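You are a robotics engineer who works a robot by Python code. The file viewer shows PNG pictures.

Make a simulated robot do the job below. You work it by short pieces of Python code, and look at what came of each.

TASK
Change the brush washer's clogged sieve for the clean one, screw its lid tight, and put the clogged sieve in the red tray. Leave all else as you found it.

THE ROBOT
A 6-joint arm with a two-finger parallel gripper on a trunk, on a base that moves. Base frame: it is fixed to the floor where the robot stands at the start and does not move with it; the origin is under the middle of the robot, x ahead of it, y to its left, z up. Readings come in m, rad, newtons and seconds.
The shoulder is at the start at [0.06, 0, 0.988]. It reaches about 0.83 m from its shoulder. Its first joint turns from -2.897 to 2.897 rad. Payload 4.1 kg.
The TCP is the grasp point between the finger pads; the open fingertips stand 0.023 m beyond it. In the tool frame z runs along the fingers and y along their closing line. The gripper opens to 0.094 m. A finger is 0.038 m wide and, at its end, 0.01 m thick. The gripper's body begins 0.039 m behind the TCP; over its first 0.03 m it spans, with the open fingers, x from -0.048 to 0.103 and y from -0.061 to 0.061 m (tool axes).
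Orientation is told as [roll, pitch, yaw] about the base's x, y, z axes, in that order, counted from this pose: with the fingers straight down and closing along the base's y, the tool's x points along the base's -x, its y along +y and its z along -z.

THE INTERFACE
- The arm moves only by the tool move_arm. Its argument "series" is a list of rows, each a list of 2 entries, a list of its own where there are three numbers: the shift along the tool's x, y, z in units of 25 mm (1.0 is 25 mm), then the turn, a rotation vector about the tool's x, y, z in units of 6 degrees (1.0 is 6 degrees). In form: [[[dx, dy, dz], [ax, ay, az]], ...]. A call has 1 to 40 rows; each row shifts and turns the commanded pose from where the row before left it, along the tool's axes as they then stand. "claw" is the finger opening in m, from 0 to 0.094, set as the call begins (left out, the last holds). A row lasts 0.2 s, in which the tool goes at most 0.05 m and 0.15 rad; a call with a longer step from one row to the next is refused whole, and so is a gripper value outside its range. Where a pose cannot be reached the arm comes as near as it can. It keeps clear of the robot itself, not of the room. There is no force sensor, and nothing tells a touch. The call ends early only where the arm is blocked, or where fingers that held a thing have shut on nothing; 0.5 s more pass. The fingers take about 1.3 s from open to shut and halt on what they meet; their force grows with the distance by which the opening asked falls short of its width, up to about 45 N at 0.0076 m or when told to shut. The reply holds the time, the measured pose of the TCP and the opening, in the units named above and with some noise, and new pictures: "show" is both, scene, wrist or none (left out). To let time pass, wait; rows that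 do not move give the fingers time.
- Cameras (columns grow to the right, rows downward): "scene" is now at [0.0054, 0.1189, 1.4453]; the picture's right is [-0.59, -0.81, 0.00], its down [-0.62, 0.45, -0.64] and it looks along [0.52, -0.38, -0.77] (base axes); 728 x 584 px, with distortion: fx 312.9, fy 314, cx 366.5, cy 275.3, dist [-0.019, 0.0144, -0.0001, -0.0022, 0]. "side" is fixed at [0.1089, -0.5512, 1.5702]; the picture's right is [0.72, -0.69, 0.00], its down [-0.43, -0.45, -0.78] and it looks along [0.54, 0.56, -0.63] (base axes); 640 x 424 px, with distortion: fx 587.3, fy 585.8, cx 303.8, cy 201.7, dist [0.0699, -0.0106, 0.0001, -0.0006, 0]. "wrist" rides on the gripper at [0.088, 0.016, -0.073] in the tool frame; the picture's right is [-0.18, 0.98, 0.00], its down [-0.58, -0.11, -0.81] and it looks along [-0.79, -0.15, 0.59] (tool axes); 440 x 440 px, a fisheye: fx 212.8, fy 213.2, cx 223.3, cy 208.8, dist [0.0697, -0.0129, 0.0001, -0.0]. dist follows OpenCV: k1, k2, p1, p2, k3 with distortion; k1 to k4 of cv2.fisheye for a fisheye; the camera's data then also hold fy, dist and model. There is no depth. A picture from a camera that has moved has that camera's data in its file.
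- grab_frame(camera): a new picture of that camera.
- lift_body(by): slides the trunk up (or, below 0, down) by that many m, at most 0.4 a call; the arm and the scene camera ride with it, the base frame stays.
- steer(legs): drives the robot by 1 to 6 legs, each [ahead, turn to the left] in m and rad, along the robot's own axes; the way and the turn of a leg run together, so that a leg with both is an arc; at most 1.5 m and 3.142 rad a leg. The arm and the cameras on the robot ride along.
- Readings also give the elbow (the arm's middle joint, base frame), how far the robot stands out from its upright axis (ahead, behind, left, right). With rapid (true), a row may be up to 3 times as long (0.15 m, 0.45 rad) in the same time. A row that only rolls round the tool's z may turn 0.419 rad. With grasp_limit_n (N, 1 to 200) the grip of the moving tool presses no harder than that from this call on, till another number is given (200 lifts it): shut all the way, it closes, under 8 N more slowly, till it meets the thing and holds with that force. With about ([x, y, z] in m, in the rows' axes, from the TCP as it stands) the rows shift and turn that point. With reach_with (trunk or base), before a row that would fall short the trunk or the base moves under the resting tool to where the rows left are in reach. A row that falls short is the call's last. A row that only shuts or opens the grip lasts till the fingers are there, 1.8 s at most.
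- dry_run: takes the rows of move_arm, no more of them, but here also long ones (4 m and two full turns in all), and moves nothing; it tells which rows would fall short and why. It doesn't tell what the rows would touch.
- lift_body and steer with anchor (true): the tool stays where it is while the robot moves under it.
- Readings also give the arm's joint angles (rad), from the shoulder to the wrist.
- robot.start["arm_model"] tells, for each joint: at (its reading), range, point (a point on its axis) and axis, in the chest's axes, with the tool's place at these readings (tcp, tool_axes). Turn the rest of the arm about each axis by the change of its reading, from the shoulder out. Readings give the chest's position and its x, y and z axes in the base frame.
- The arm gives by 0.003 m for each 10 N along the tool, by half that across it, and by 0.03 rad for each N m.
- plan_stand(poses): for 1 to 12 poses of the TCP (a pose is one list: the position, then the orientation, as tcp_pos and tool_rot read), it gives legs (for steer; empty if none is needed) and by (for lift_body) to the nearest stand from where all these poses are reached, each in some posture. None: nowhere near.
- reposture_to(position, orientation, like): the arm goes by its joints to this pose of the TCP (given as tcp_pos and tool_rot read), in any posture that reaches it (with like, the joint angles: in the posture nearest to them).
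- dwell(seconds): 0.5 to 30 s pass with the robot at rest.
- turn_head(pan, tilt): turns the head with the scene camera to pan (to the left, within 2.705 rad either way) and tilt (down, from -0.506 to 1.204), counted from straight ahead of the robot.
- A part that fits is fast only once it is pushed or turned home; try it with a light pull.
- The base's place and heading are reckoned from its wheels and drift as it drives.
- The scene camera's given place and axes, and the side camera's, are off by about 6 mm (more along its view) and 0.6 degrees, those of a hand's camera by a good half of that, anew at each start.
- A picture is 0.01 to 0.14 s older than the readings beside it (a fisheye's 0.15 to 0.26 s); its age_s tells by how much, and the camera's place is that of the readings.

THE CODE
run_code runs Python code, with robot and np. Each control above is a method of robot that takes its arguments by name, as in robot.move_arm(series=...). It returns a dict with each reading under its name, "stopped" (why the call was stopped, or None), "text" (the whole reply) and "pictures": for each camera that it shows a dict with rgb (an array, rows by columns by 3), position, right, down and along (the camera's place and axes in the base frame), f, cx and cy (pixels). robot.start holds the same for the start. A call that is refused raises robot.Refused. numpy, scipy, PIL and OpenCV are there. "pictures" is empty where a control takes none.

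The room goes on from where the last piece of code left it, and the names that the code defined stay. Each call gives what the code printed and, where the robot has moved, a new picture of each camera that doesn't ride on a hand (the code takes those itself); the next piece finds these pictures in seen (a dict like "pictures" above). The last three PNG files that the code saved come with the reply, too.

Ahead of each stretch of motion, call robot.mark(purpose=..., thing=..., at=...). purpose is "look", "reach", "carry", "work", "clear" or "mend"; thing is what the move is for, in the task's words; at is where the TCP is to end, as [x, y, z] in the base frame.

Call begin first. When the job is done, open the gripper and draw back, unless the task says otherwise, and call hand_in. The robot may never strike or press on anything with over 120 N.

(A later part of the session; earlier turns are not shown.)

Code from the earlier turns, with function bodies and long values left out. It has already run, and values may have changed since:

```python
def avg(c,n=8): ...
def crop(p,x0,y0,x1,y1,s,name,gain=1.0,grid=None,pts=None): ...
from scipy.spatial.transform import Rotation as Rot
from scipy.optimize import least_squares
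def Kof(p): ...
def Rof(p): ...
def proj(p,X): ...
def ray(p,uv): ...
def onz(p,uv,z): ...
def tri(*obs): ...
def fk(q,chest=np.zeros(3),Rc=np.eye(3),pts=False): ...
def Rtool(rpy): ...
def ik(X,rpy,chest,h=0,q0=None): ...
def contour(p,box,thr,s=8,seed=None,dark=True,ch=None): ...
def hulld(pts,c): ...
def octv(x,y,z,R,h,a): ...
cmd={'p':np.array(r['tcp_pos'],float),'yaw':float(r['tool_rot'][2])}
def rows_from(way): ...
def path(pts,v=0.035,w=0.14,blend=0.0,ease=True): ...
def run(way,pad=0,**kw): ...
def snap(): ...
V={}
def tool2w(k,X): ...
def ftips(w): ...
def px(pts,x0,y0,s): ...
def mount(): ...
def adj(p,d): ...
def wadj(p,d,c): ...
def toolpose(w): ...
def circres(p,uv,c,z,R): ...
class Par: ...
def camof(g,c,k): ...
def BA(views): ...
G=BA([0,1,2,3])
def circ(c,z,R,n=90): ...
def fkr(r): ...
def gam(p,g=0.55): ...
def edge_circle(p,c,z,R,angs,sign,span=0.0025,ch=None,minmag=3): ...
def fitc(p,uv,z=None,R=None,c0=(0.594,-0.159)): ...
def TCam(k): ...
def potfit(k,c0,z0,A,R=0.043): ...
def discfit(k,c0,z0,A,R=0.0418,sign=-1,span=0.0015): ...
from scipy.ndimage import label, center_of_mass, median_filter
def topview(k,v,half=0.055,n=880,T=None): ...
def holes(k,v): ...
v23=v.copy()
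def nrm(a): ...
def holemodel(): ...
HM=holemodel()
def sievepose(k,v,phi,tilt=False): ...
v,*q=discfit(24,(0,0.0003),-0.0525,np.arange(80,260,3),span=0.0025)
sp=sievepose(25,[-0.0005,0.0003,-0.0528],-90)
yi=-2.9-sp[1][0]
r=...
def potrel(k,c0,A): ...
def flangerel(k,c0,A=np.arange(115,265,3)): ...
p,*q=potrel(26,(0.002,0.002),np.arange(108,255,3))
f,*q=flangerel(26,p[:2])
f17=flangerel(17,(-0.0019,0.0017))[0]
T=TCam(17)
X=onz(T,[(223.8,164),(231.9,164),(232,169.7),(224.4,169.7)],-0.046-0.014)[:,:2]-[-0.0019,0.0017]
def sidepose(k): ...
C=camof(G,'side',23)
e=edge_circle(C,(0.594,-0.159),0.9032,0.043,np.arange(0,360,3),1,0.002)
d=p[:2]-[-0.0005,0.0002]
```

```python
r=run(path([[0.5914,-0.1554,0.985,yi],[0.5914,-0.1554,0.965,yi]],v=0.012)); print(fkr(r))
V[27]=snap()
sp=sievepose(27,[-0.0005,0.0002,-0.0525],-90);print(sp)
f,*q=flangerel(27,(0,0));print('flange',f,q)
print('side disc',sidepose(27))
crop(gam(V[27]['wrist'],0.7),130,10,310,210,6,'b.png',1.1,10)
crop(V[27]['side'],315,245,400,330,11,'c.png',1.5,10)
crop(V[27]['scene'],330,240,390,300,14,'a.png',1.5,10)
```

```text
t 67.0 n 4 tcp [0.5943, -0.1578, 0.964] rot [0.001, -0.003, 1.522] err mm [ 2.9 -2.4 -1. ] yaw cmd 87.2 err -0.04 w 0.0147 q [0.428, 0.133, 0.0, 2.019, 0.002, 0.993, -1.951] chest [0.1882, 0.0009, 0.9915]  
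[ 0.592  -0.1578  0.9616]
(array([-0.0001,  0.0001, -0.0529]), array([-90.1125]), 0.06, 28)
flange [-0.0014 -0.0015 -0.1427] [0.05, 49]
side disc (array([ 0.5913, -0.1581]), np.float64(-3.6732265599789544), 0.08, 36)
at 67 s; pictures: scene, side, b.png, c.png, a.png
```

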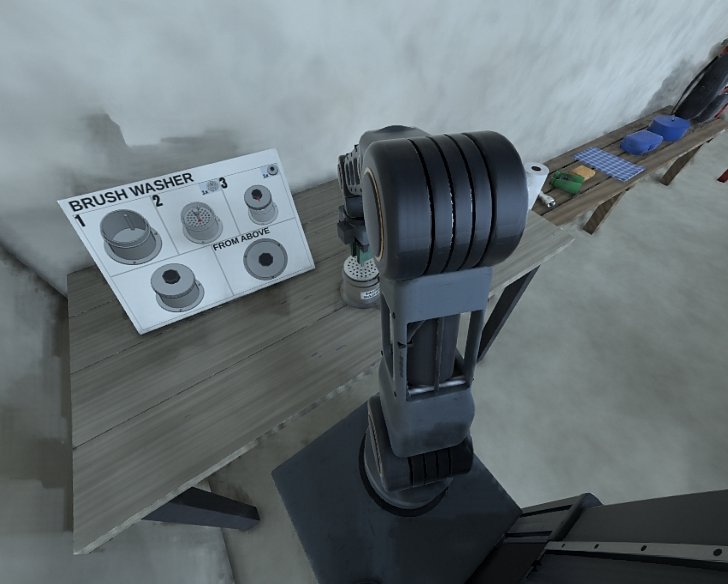

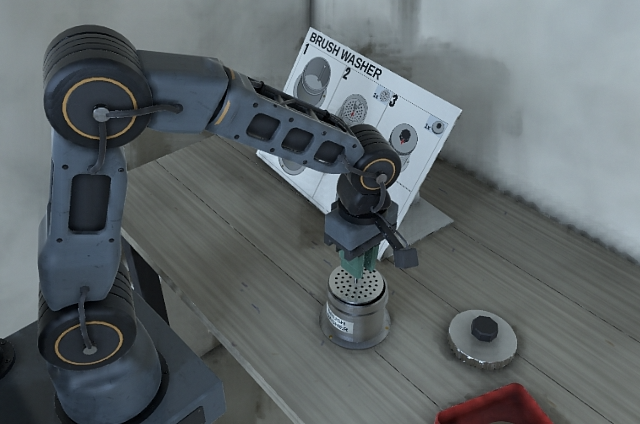

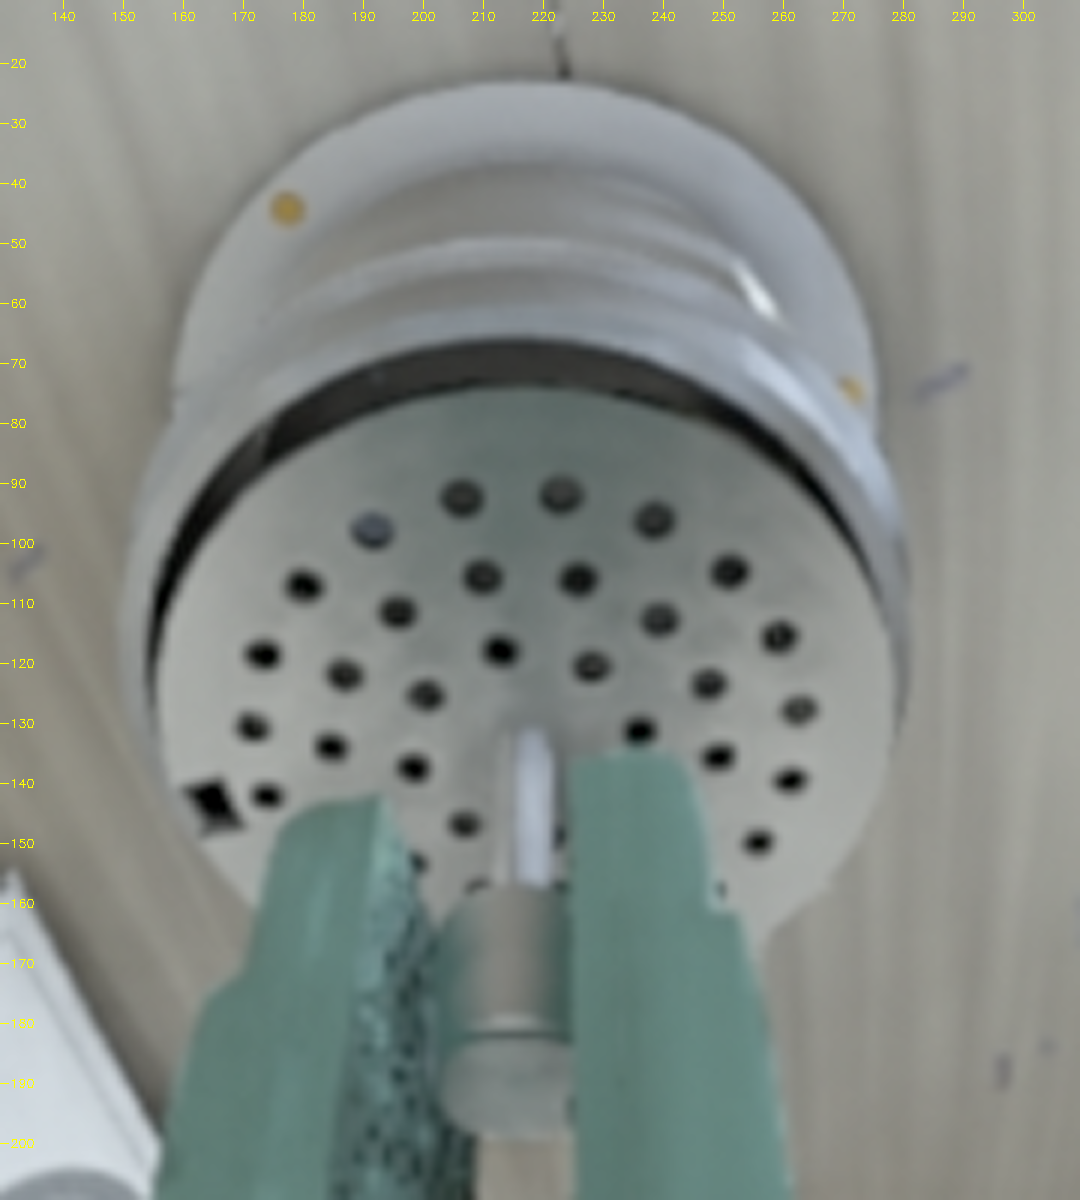

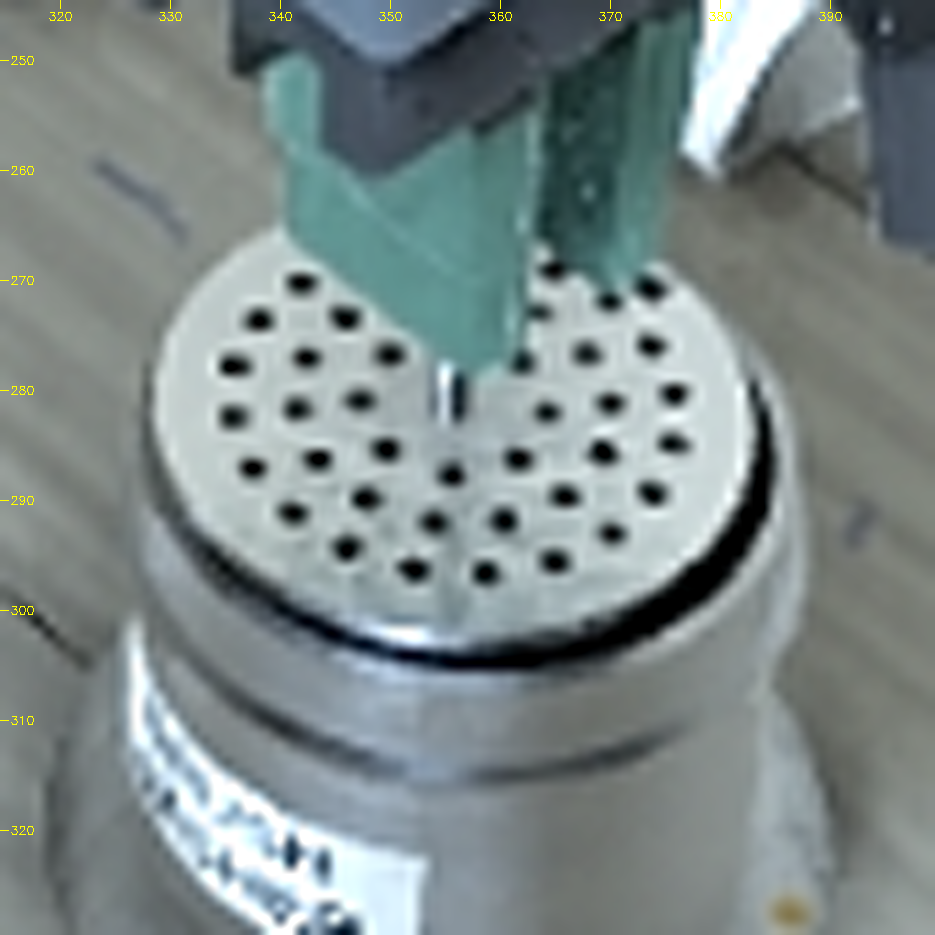

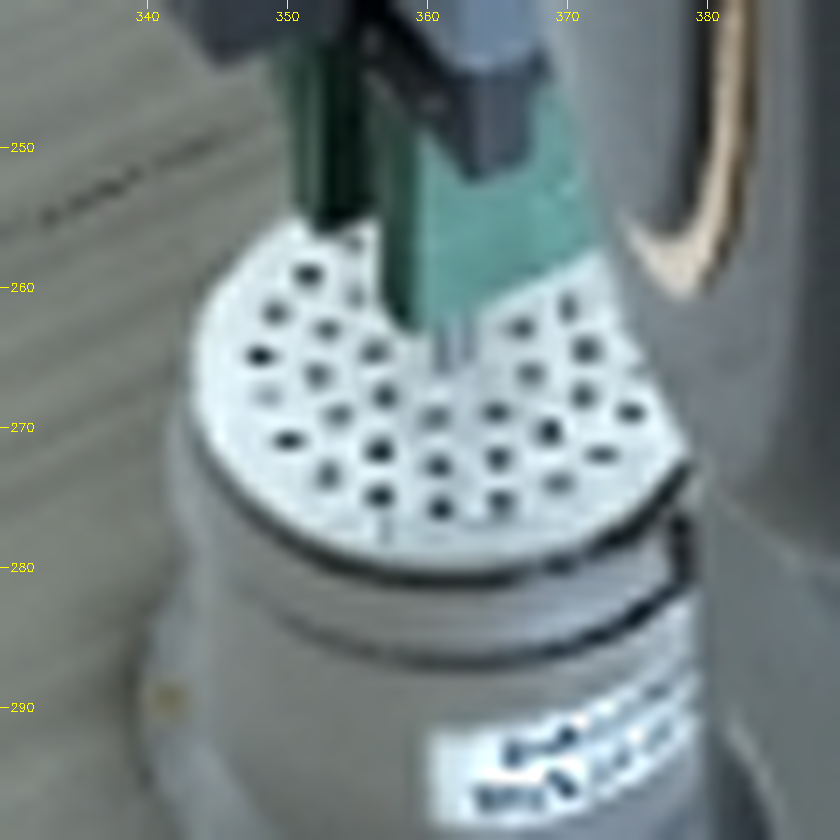

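```python
def off(k,c0):
    sp=sievepose(k,[-0.0002,0.0002,-0.0529],-90); f=flangerel(k,(0,0))[0]; p,*q=potrel(k,f[:2],np.arange(120,250,3))
    d=Rot.from_euler('z',cmd['yaw']).apply(np.r_[p[:2]-sp[0][:2],0]); print('sieve',sp,'\nrim',p,q,'flange',f,'world corr mm',d*1000); return d
d=off(27,None)
r=run(path([[*(cmd['p'][:2]+d[:2]),0.962,yi]],v=0.012)); print(fkr(r))
V[28]=snap(); d=off(28,None); print('side disc',sidepose(28))
crop(gam(V[28]['wrist'],0.7),130,10,310,210,6,'b.png',1.1,10)
crop(V[28]['side'],315,245,400,330,11,'c.png',1.5,10)
```

```text
sieve (array([-0.0001,  0.0001, -0.0529]), array([-90.1125]), 0.06, 28) 
rim [-0.0017 -0.001  -0.0607] [0.06, 44] flange [-0.0014 -0.0015 -0.1427] world corr mm [ 1.0276 -1.5974  0.    ]
t 67.6 n 1 tcp [0.5946, -0.1578, 0.9609] rot [0.003, -0.003, 1.522] err mm [ 2.2 -0.8 -1.1] yaw cmd 87.2 err -0.04 w 0.0147 q [0.428, 0.145, 0.0, 2.014, 0.002, 0.988, -1.953] chest [0.1882, 0.0009, 0.9915]  
[ 0.594  -0.1587  0.9585]
sieve (array([-0.0002,  0.0002, -0.0529]), array([-90.1012]), 0.07, 29) 
rim [-0.0008 -0.0002 -0.0576] [0.13, 44] flange [-0.0005 -0.0008 -0.1396] world corr mm [ 0.3292 -0.6699  0.    ]
side disc (array([ 0.5933, -0.1592]), np.float64(-3.6231410624244313), 0.09, 36)
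at 68 s; pictures: scene, side, b.png, c.png
```

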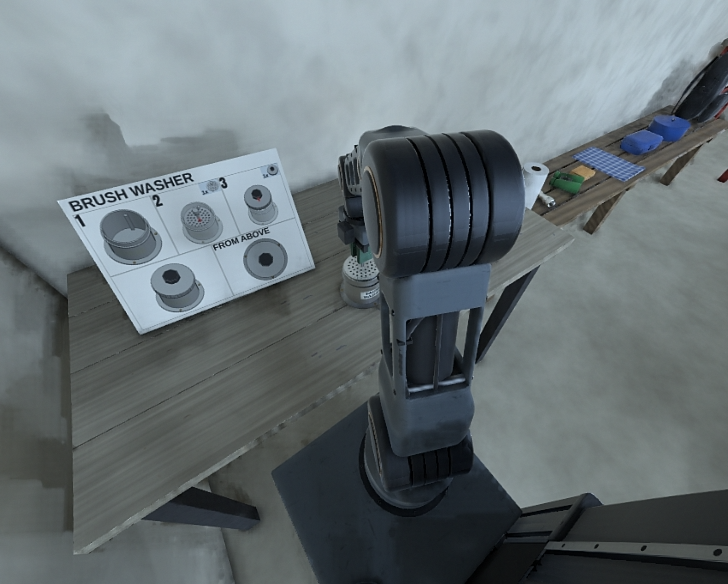

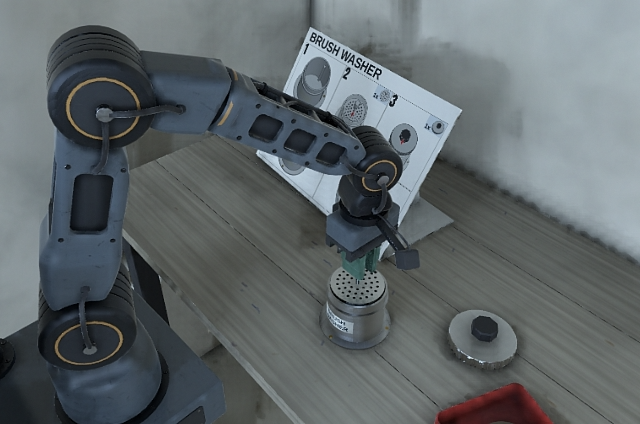

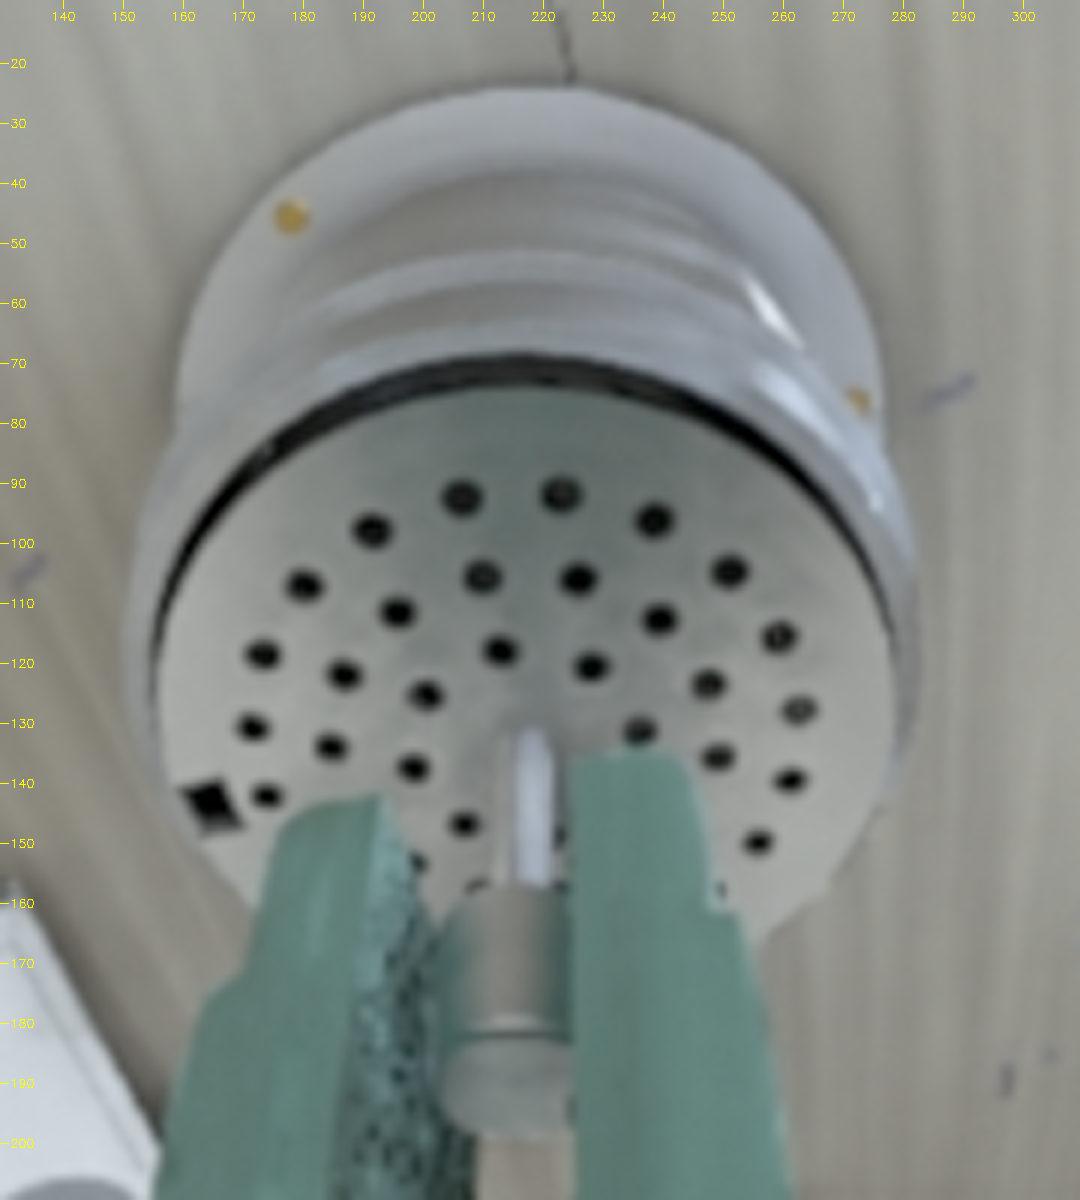

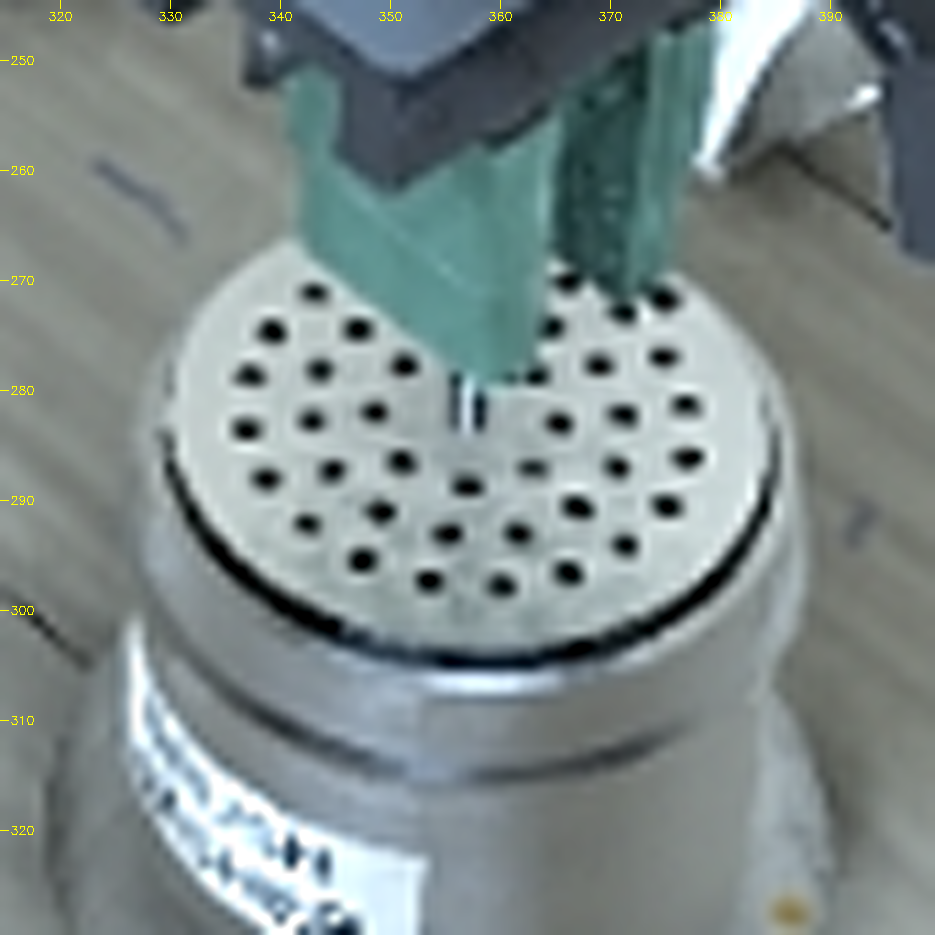

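```python
xy=cmd['p'][:2]+[0.0002,-0.0005]; k=29
for z in (0.952,0.939):
    r=run(path([[*xy,z,yi]],v=0.005,ease=False)); fz=fkr(r); print(fz,'lag mm',(fz[2]+0.0035-z)*1000)
    V[k]=snap(); sp=sievepose(k,[-0.0002,0.0002,-0.0529],-90,True); print(sp,flangerel(k,(0,0)))
    crop(gam(V[k]['wrist'],0.6),130,30,310,200,6,'ab'[k-29]+'.png',1.15,10); k+=1
    if fz[2]+0.0035-z>0.002 or abs(sp[0][2]+0.053)>0.0015 or r['stopped']: break
crop(V[k-1]['side'],315,245,400,330,11,'c.png',1.6,10)
```

```text
t 68.4 n 3 tcp [0.5936, -0.1576, 0.9507] rot [0.003, -0.003, 1.522] err mm [ 1.  -0.1 -1.3] yaw cmd 87.2 err -0.04 w 0.0147 q [0.428, 0.161, 0.0, 2.028, 0.002, 0.956, -1.953] chest [0.1882, 0.0009, 0.9915]  
[ 0.5943 -0.1588  0.9483] lag mm -0.2492800749199775
(array([-0.0001,  0.0001, -0.053 ]), array([-90.2623,  -0.3554,  -0.1938]), 0.06, 28) (array([ 0.0004,  0.0008, -0.1294]), 0.08, 49)
t 69.3 n 3 tcp [0.5938, -0.1599, 0.9384] rot [0.003, -0.003, 1.522] err mm [ 1.2 -2.4 -0.6] yaw cmd 87.2 err -0.04 w 0.0147 q [0.431, 0.182, 0.0, 2.044, 0.002, 0.922, -1.955] chest [0.1882, 0.0009, 0.9915]  
[ 0.5934 -0.1597  0.9356] lag mm 0.06569105026754674
(array([-0.0001,  0.0001, -0.053 ]), array([-90.2564,  -0.3172,   0.0731]), 0.07, 29) (array([ 0.0004,  0.0009, -0.1167]), 0.09, 48)
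at 69 s; pictures: scene, side, a.png, b.png, c.png
```

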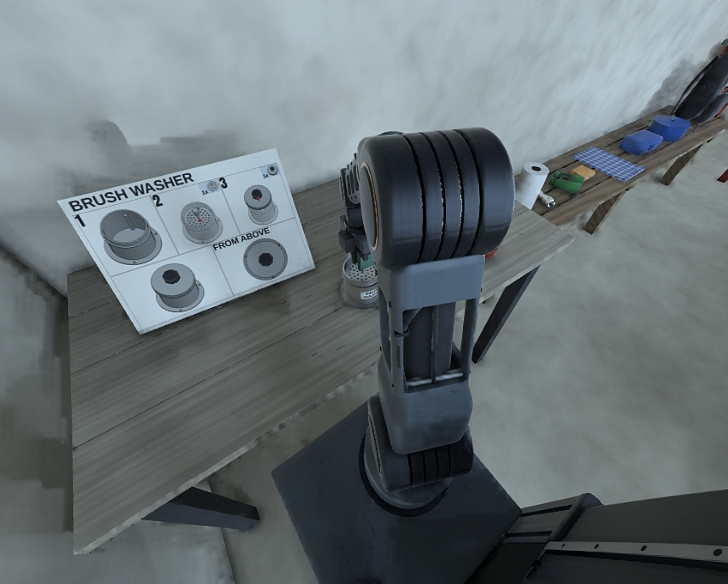

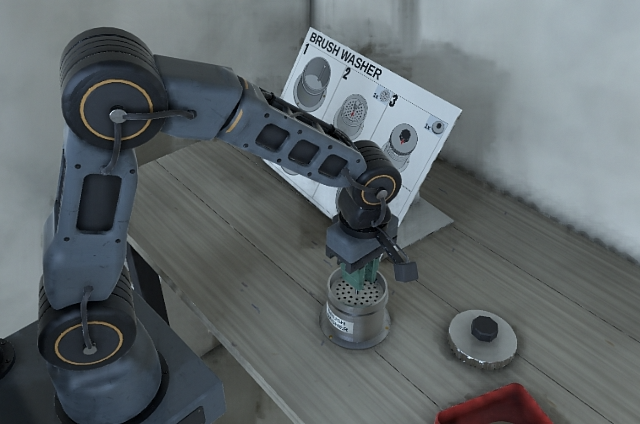

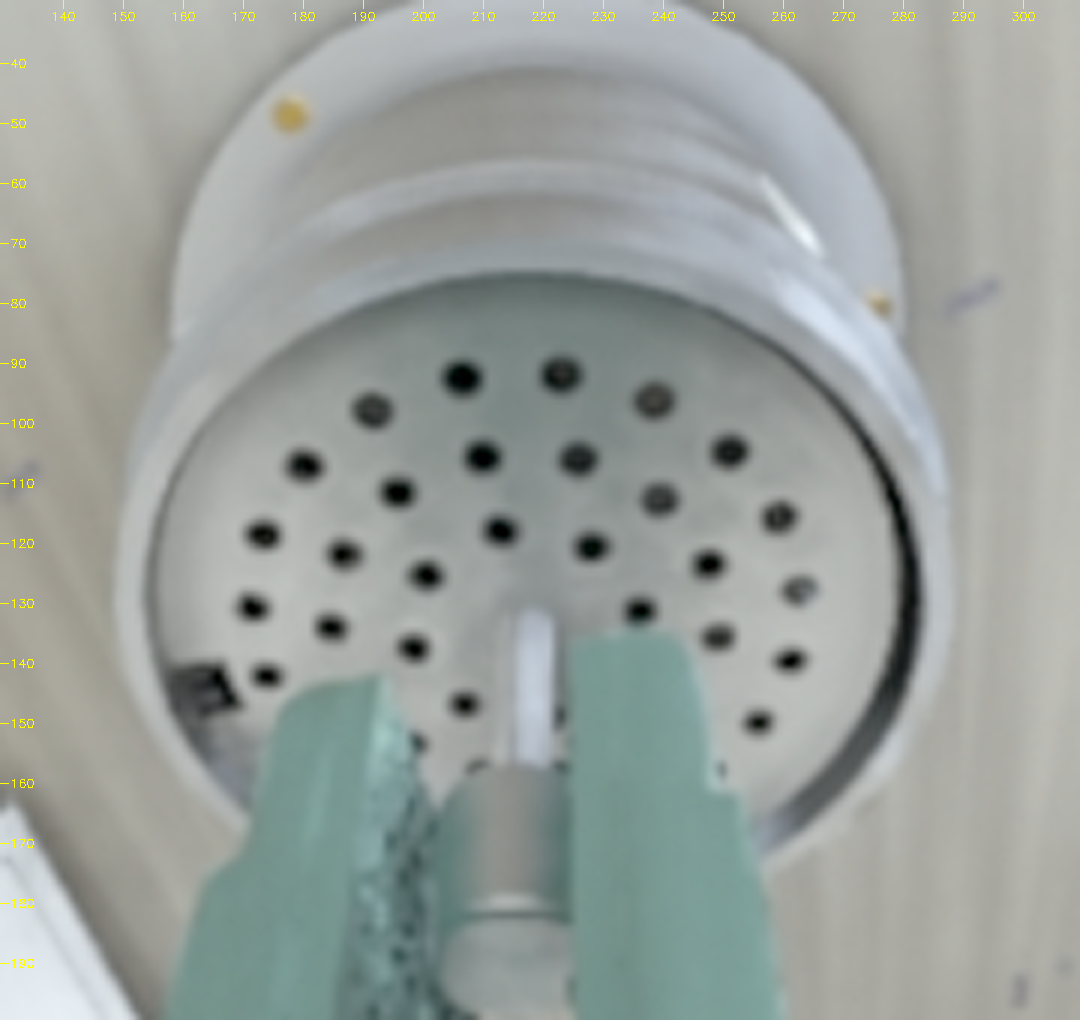

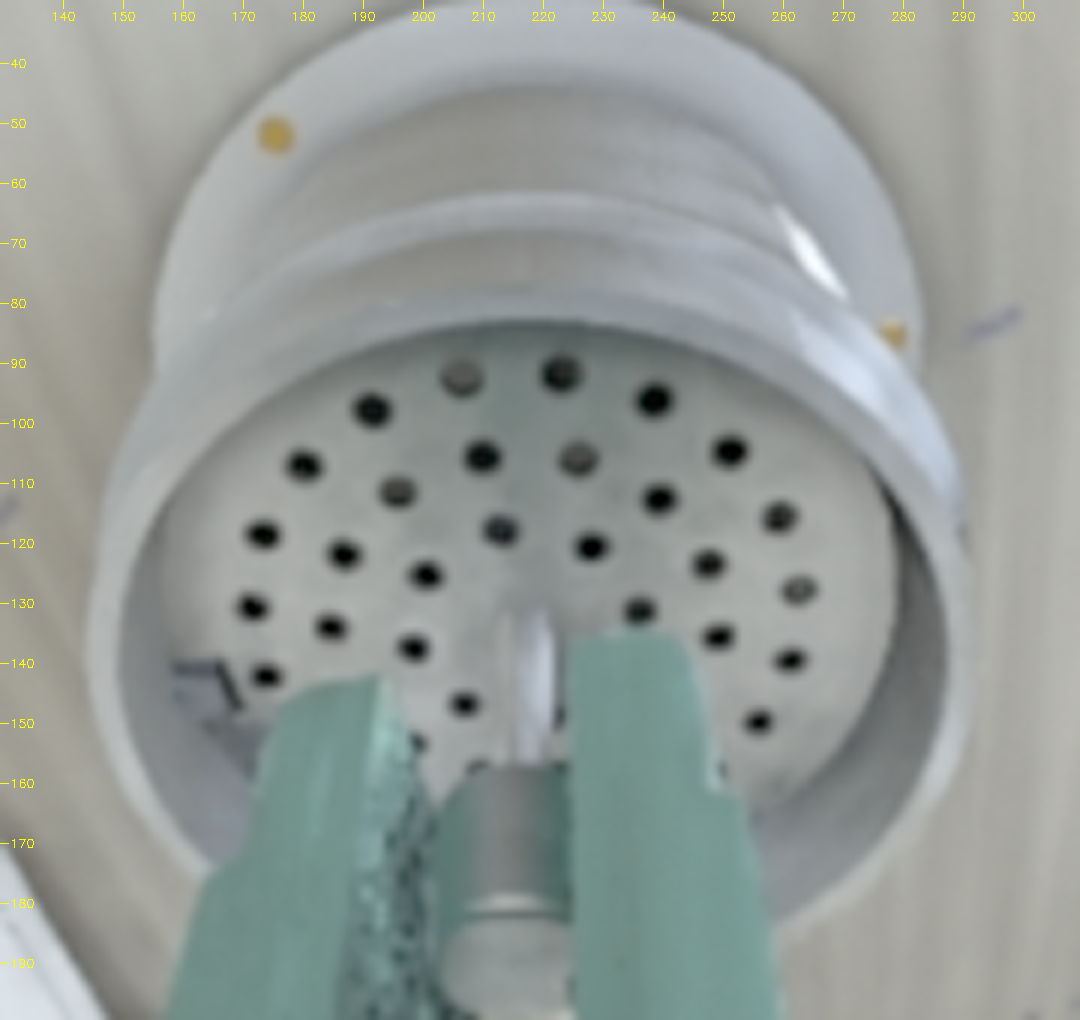

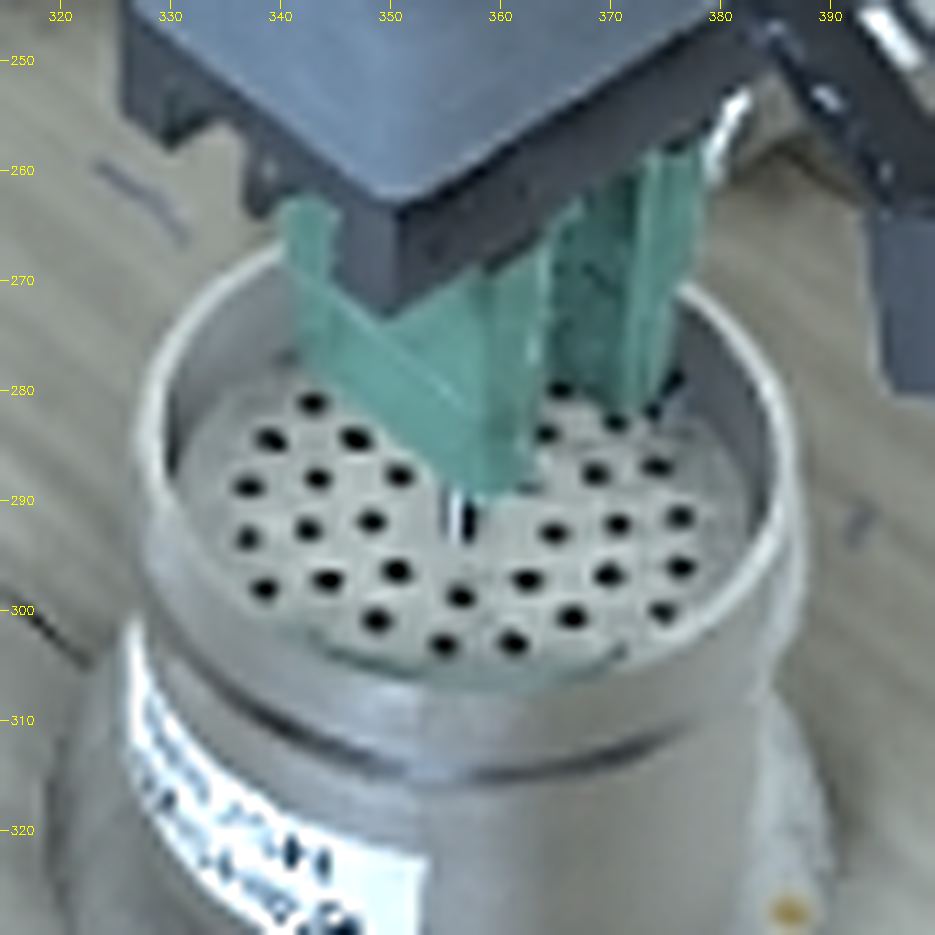

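```python
xy=xy+[-0.0005,0.0003]
way=[np.r_[xy,z,np.radians(yi)] for z in (0.934,0.926,0.918,0.911,0.906,0.9025)]
r=run(way); fz=fkr(r); print(fz,'lag mm',(fz[2]+0.0033-0.9025)*1000)
V[31]=snap()
try: print(sievepose(31,[-0.0002,0.0002,-0.0529],-90,True))
except Exception as e: print(e)
print(potfit(31,(0,0),0.0,np.arange(70,290,4)),potfit(19,(-0.002,0),0.001,np.arange(70,290,4)))
crop(gam(V[31]['wrist'],0.6),110,30,330,260,4.5,'a.png',1.15,10)
crop(gam(V[19]['wrist'],0.6),110,30,330,260,4.5,'b.png',1.15,10)
```

```text
t 70.8 n 6 tcp [0.5936, -0.1577, 0.9054] rot [0.0, 0.0, 1.519] err mm [ 1.5 -0.5  2.9] yaw cmd 87.2 err -0.21 w 0.0147 q [0.428, 0.241, 0.0, 2.084, -0.002, 0.819, -1.95] chest [0.1877, 0.0012, 0.9917]  
[ 0.5931 -0.1589  0.9019] lag mm 2.686991808713013
(array([ 0.    ,  0.0001, -0.0531]), array([-90.2714,   0.2453,   2.4519]), 0.24, 18)
(array([-0.0003,  0.0005, -0.0001]), 0.19, 51) (array([-0.0018,  0.0006,  0.0011]), 0.12, 55)
at 71 s; pictures: scene, side, a.png, b.png
```

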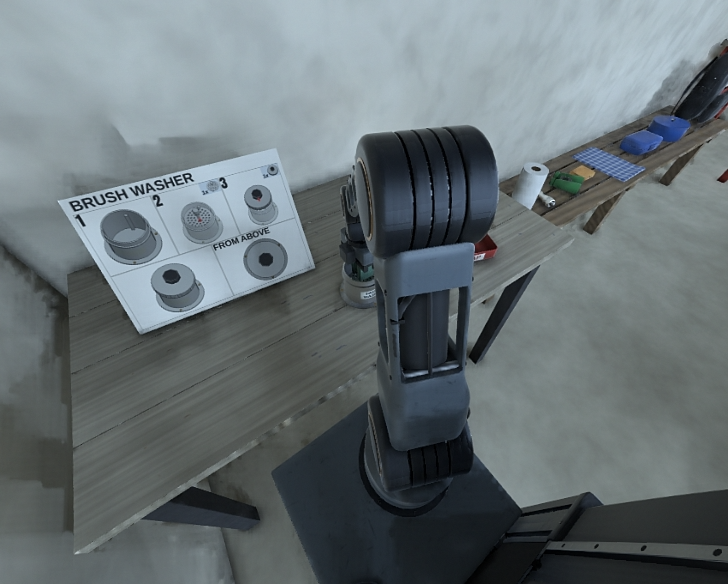

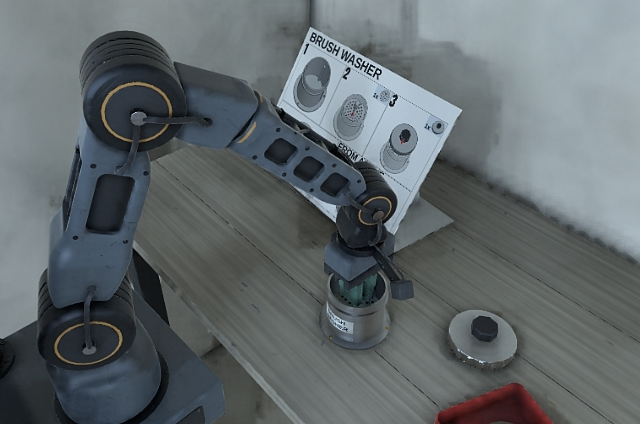

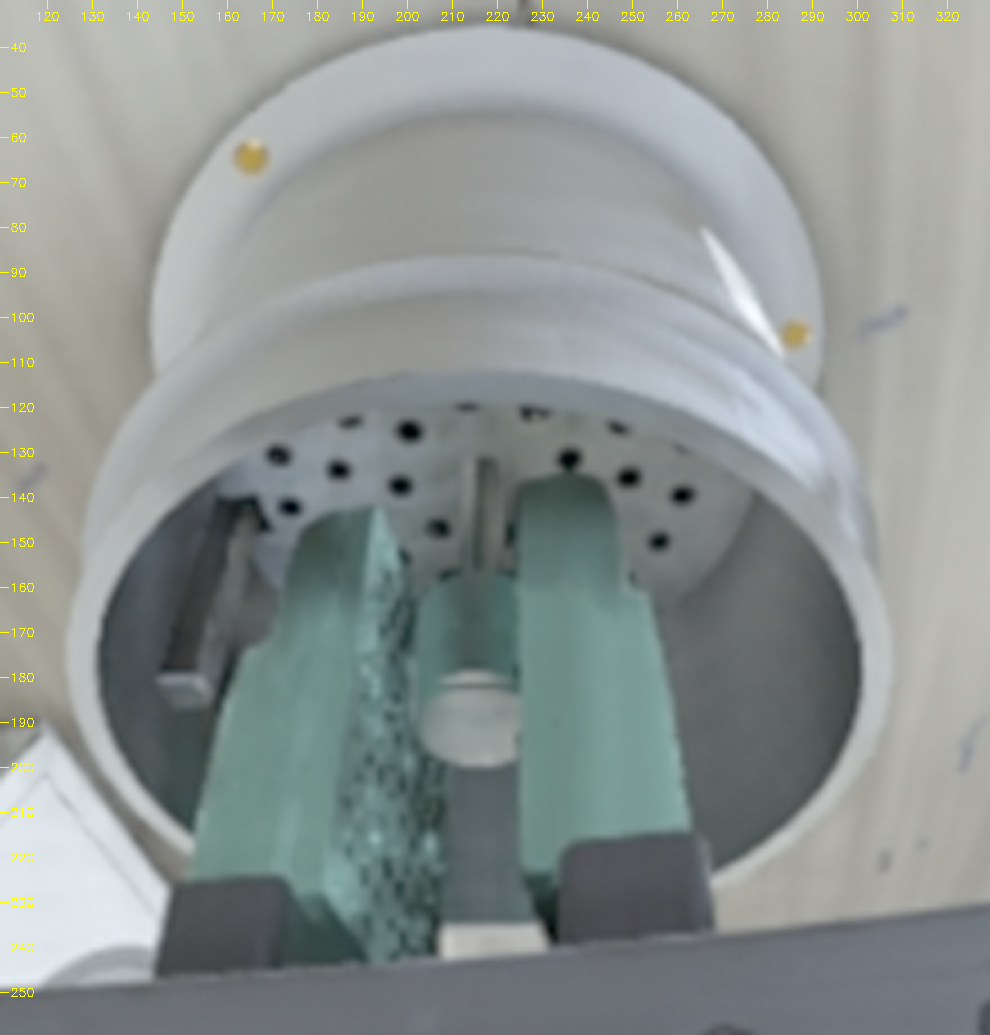

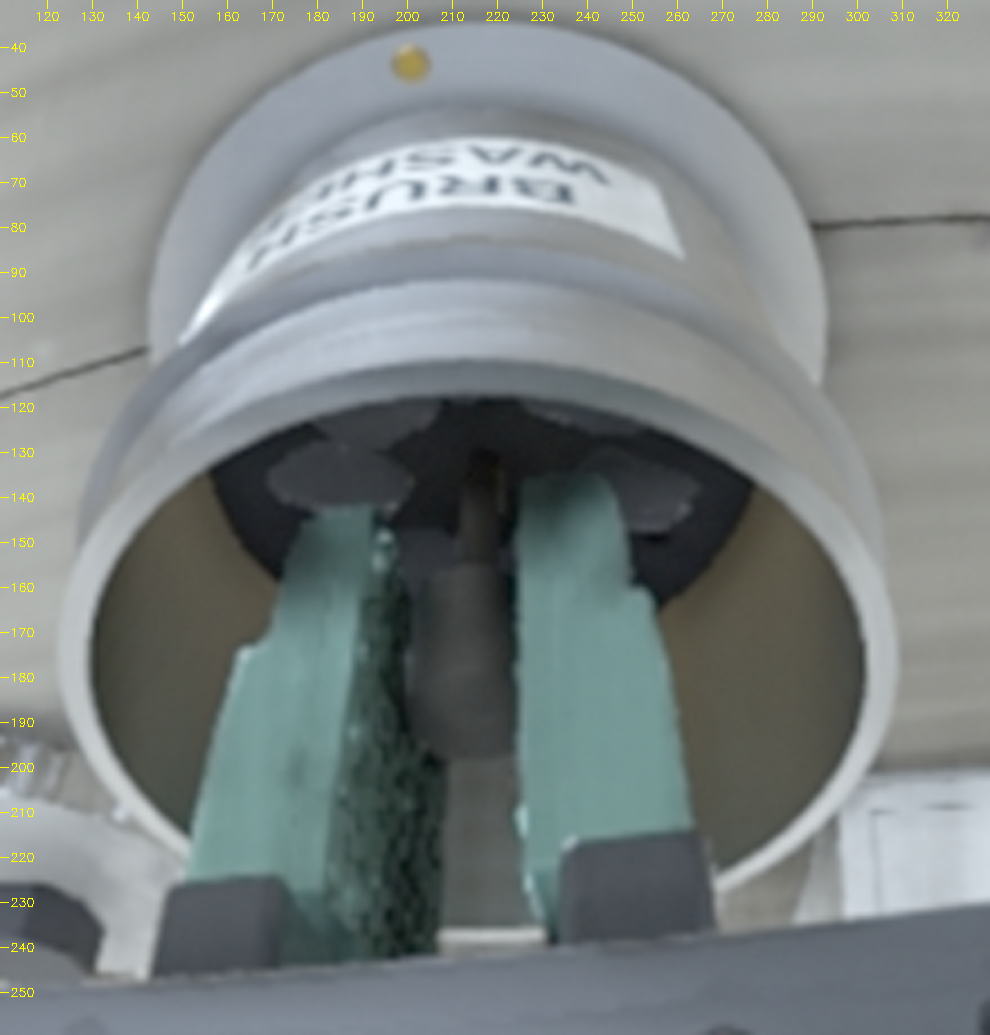

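```python
robot.mark(purpose='clear',thing="clean sieve",at=[xy[0],xy[1],0.95])
r=run([],pad=1,claw=0.03)
assert r['gripper_width']>0.026
r=run(path([[*xy,0.95,yi]],v=0.022))
V[32]=snap()
print(sievepose(32,[-0.0002,0.0005,-0.098],-90,True),potfit(32,(0,0),-0.045,np.arange(70,290,4)))
robot.mark(purpose='reach',thing="brush washer's lid",at=[0.7055,-0.3205,0.8655])
r=run(path([[0.61,-0.182,0.962,94],[0.7055,-0.3205,0.95,122],[0.7055,-0.3205,0.90,125]],v=0.032,blend=0.03),claw=0.056); print(fkr(r))
V[33]=snap()
crop(gam(V[32]['wrist'],0.6),130,20,310,210,5,'a.png',1.15,10)
crop(gam(V[33]['wrist'],0.6),130,30,310,210,6,'b.png',1.15,10)
crop(V[33]['side'],315,245,400,330,11,'c.png',1.8,10)
```

```text
t 71.8 n 1 tcp [0.5922, -0.1591, 0.9007] rot [0.002, 0.001, 1.519] err mm [ 0.1 -1.9 -1.8] yaw cmd 87.2 err -0.21 w 0.03 q [0.429, 0.246, 0.0, 2.089, -0.002, 0.808, -1.95] chest [0.1882, 0.0009, 0.9915]  
t 73.0 n 4 tcp [0.5931, -0.1588, 0.9509] rot [0.0, 0.001, 1.519] err mm [ 1.  -1.6  0.9] yaw cmd 87.2 err -0.21 w 0.03 q [0.429, 0.157, 0.0, 2.037, -0.002, 0.949, -1.95] chest [0.1881, 0.001, 0.9915]  
(array([ 0.0006, -0.0005, -0.0955]), array([-90.1093,  -0.1172,  -0.2209]), 0.09, 32) (array([ 0.0003, -0.0003, -0.043 ]), 0.11, 49)
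t 75.3 n 9 tcp [0.7082, -0.3224, 0.8991] rot [-0.001, -0.002, 2.183] err mm [ 2.7 -1.9 -0.9] yaw cmd 125.0 err 0.08 w 0.0555 q [0.609, 0.766, 0.0, 1.257, 0.002, 1.119, -2.794] chest [0.1881, 0.001, 0.9915]  
[ 0.7084 -0.3219  0.8969]
at 75 s; pictures: scene, side, a.png, b.png, c.png
```

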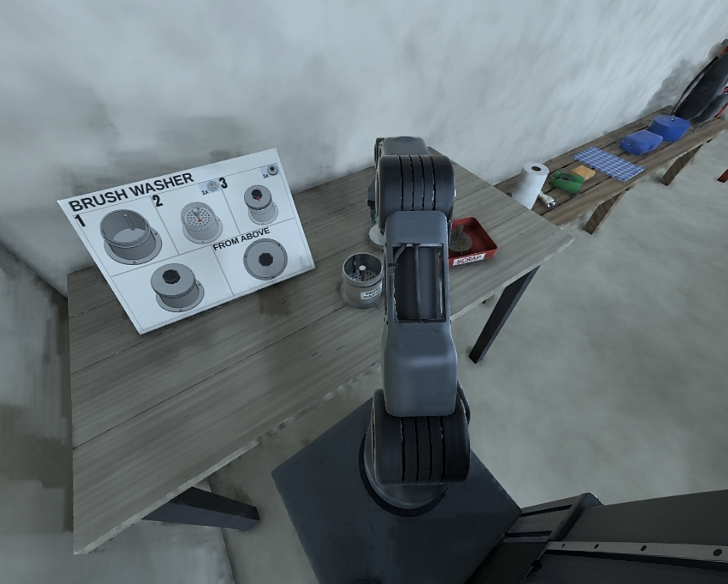

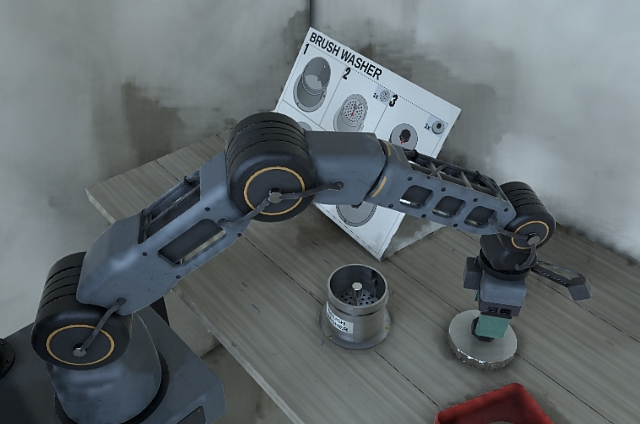

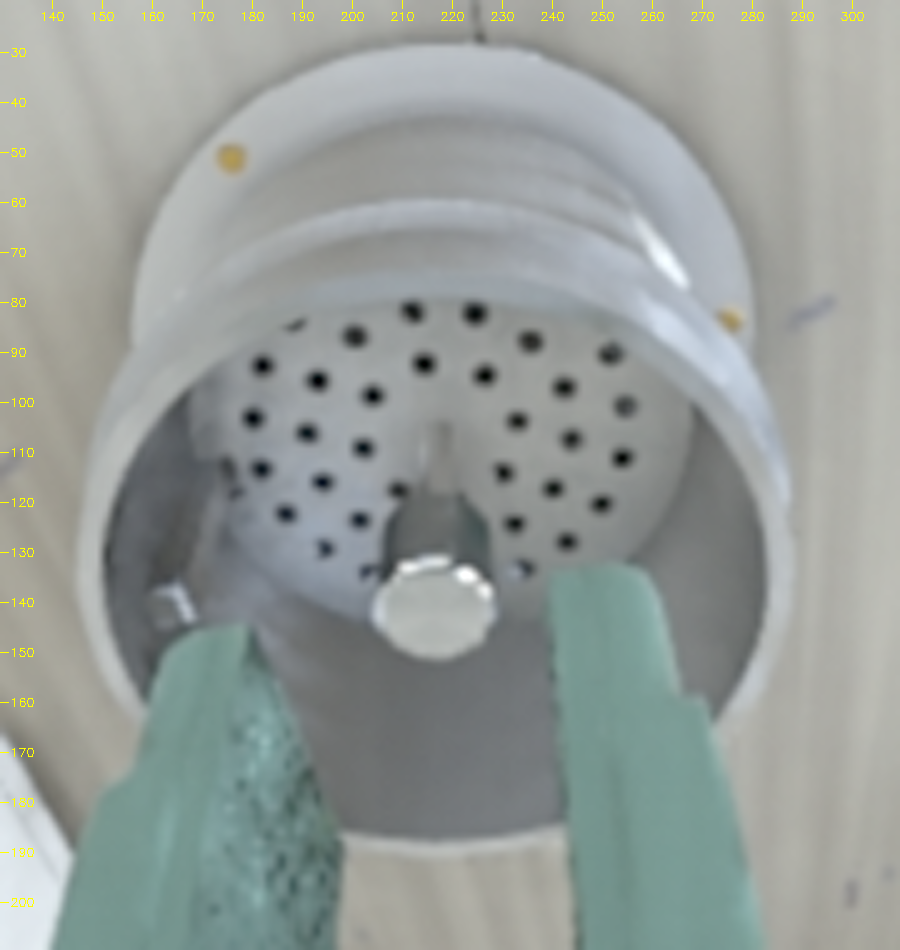

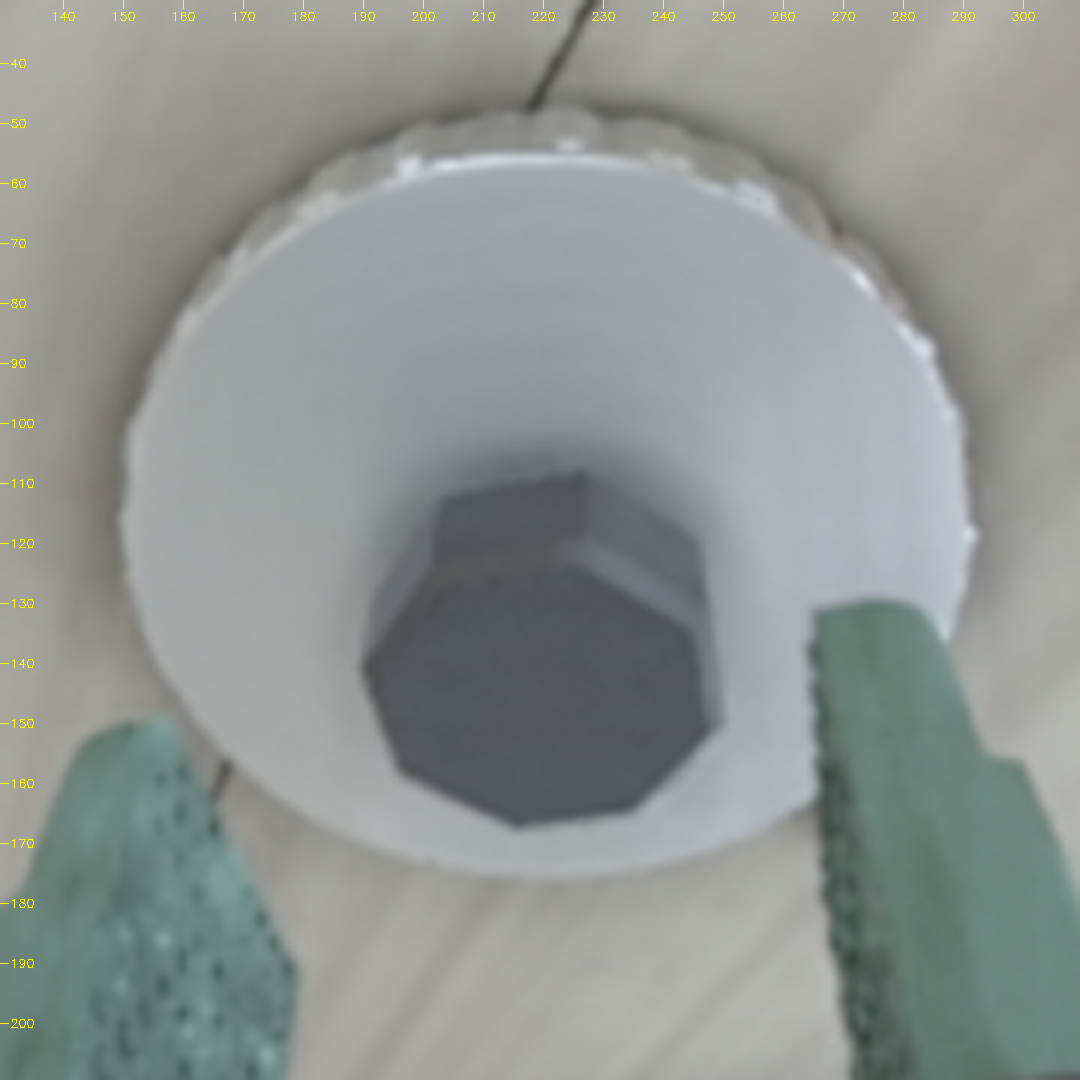

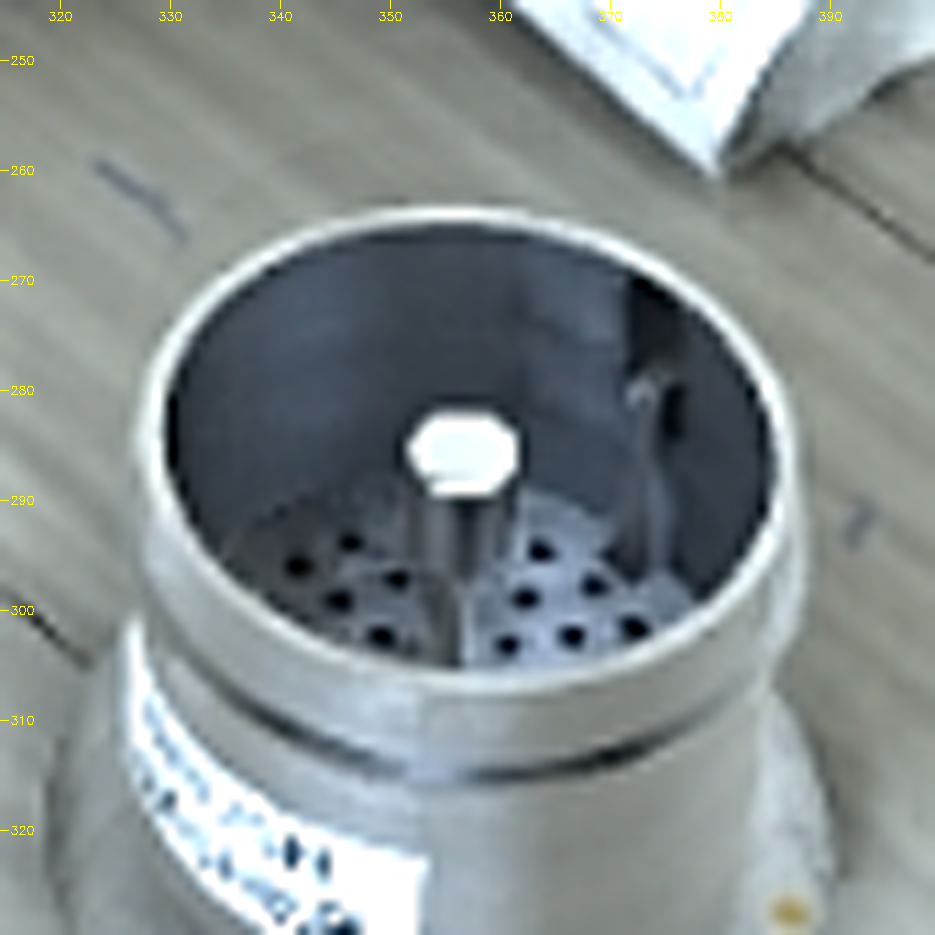

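```python
def knobV(x,y,z,a,R=0.0203,h=0.018,ch=0.0017):
    t=a+np.arange(8)*np.pi/4; o=[]
    for rr,dz in((R-ch,0),(R,-ch),(R,-h+ch),(R-ch,-h)): o.append(np.c_[x+rr*np.cos(t),y+rr*np.sin(t),np.full(8,z+dz)])
    return np.vstack(o)
sil={33:px([(585,471),(698,540),(722,724),(635,812),(517,828),(398,772),(361,668),(440,497)],130,30,6),
     3:px([(556,563),(676,632),(702,818),(622,901),(493,921),(378,866),(338,765),(420,588)],130,10,6)}
for k in sil:
    T=TCam(k)
    def f(v):
        K=knobV(*v); # a=22.5deg: vertex i at 22.5+45i
        P3=K[[16+3,16+2,8+1,0,7,6,8+5,16+4]]; return (proj(T,P3)-sil[k]).ravel()
    s=least_squares(f,[0,0,-0.04,np.radians(22.5)],x_scale=[1e-3]*3+[1e-2]); print(k,s.x[:3],np.degrees(s.x[3]),s.fun.round(1),'fk',fkr(V[k]['r']),'->',fkr(V[k]['r'])+Rot.from_euler('z',V[k]['cmd']['yaw']).apply(s.x[:3]))
    if k==33: kx=s.x
d=Rot.from_euler('z',cmd['yaw']).apply([kx[0],kx[1]-0.0003,0]);print(d)
```

```text
33 [ 0.0029  0.0017 -0.0426] 22.28636193611353 [-0.3 -0.4 -0.2  0.   0.   0.5 -0.5 -0.1 -0.7 -0.1  1.7  0.8 -0.3 -0.1  0.3 -0.6] fk [ 0.7084 -0.3219  0.8969] -> [ 0.7054 -0.3205  0.8543]
3 [ 0.0001 -0.0002 -0.0445] 22.924167237961424 [ 0.4 -0.4 -0.3 -0.2 -0.1 -0.1 -1.5  0.5  0.2  0.1  1.7  0.9 -0.3 -0.7 -0.3 -0.1] fk [ 0.592  -0.1584  0.972 ] -> [ 0.5918 -0.1583  0.9275]
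[-0.0028  0.0016  0.    ]
at 75 s; pictures: none, as the robot has not moved
```

```python
r=run(path([[0.7034,-0.3194,0.8612,125]],v=0.018)); print(fkr(r))
V[34]=snap()
r=run([],pad=1,claw=0.0,grasp_limit_n=200); print(fkr(r))
V[35]=snap()
assert 0.0365<r['gripper_width']<0.039
robot.mark(purpose='carry',thing="brush washer's lid",at=[0.5925,-0.1578,0.939])
r=run(path([[0.7034,-0.3194,0.975,128],[0.5922,-0.1574,0.995,143],[0.5922,-0.1574,0.962,143]],v=0.028,blend=0.04)); print(fkr(r))
V[36]=snap()
crop(np.hstack([gam(V[k]['wrist'],0.6)[15:225,120:315] for k in(5,35)]),0,0,390,210,3.5,'a.png',1.15)
crop(gam(V[36]['wrist'],0.6),120,15,315,225,5,'b.png',1.15,10)
crop(V[36]['side'],305,220,415,360,7,'c.png',1.5,10)
```

```text
t 76.6 n 4 tcp [0.7053, -0.3216, 0.8621] rot [-0.001, 0.0, 2.182] err mm [ 1.9 -2.2  0.9] yaw cmd 125.0 err 0.02 w 0.0555 q [0.611, 0.806, 0.0, 1.306, 0.002, 1.03, -2.796] chest [0.1881, 0.001, 0.9915]  
[ 0.7048 -0.3207  0.8591]
t 77.8 n 1 tcp [0.7051, -0.3215, 0.8617] rot [-0.001, -0.002, 2.182] err mm [ 1.7 -2.1  0.5] yaw cmd 125.0 err 0.02 w 0.0384 q [0.611, 0.806, 0.0, 1.306, 0.002, 1.028, -2.796] chest [0.1881, 0.0009, 0.9915]  
[ 0.7051 -0.3209  0.8591]
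t 80.8 n 13 tcp [0.5923, -0.1584, 0.9589] rot [0.005, 0.002, 2.496] err mm [ 0.1 -1.  -3.1] yaw cmd 143.0 err 0.01 w 0.0384 q [0.426, 0.14, 0.0, 2.025, -0.003, 0.976, -2.922] chest [0.1883, 0.0009, 0.9915]  
[ 0.5928 -0.158   0.9571]
at 81 s; pictures: scene, side, a.png, b.png, c.png
```

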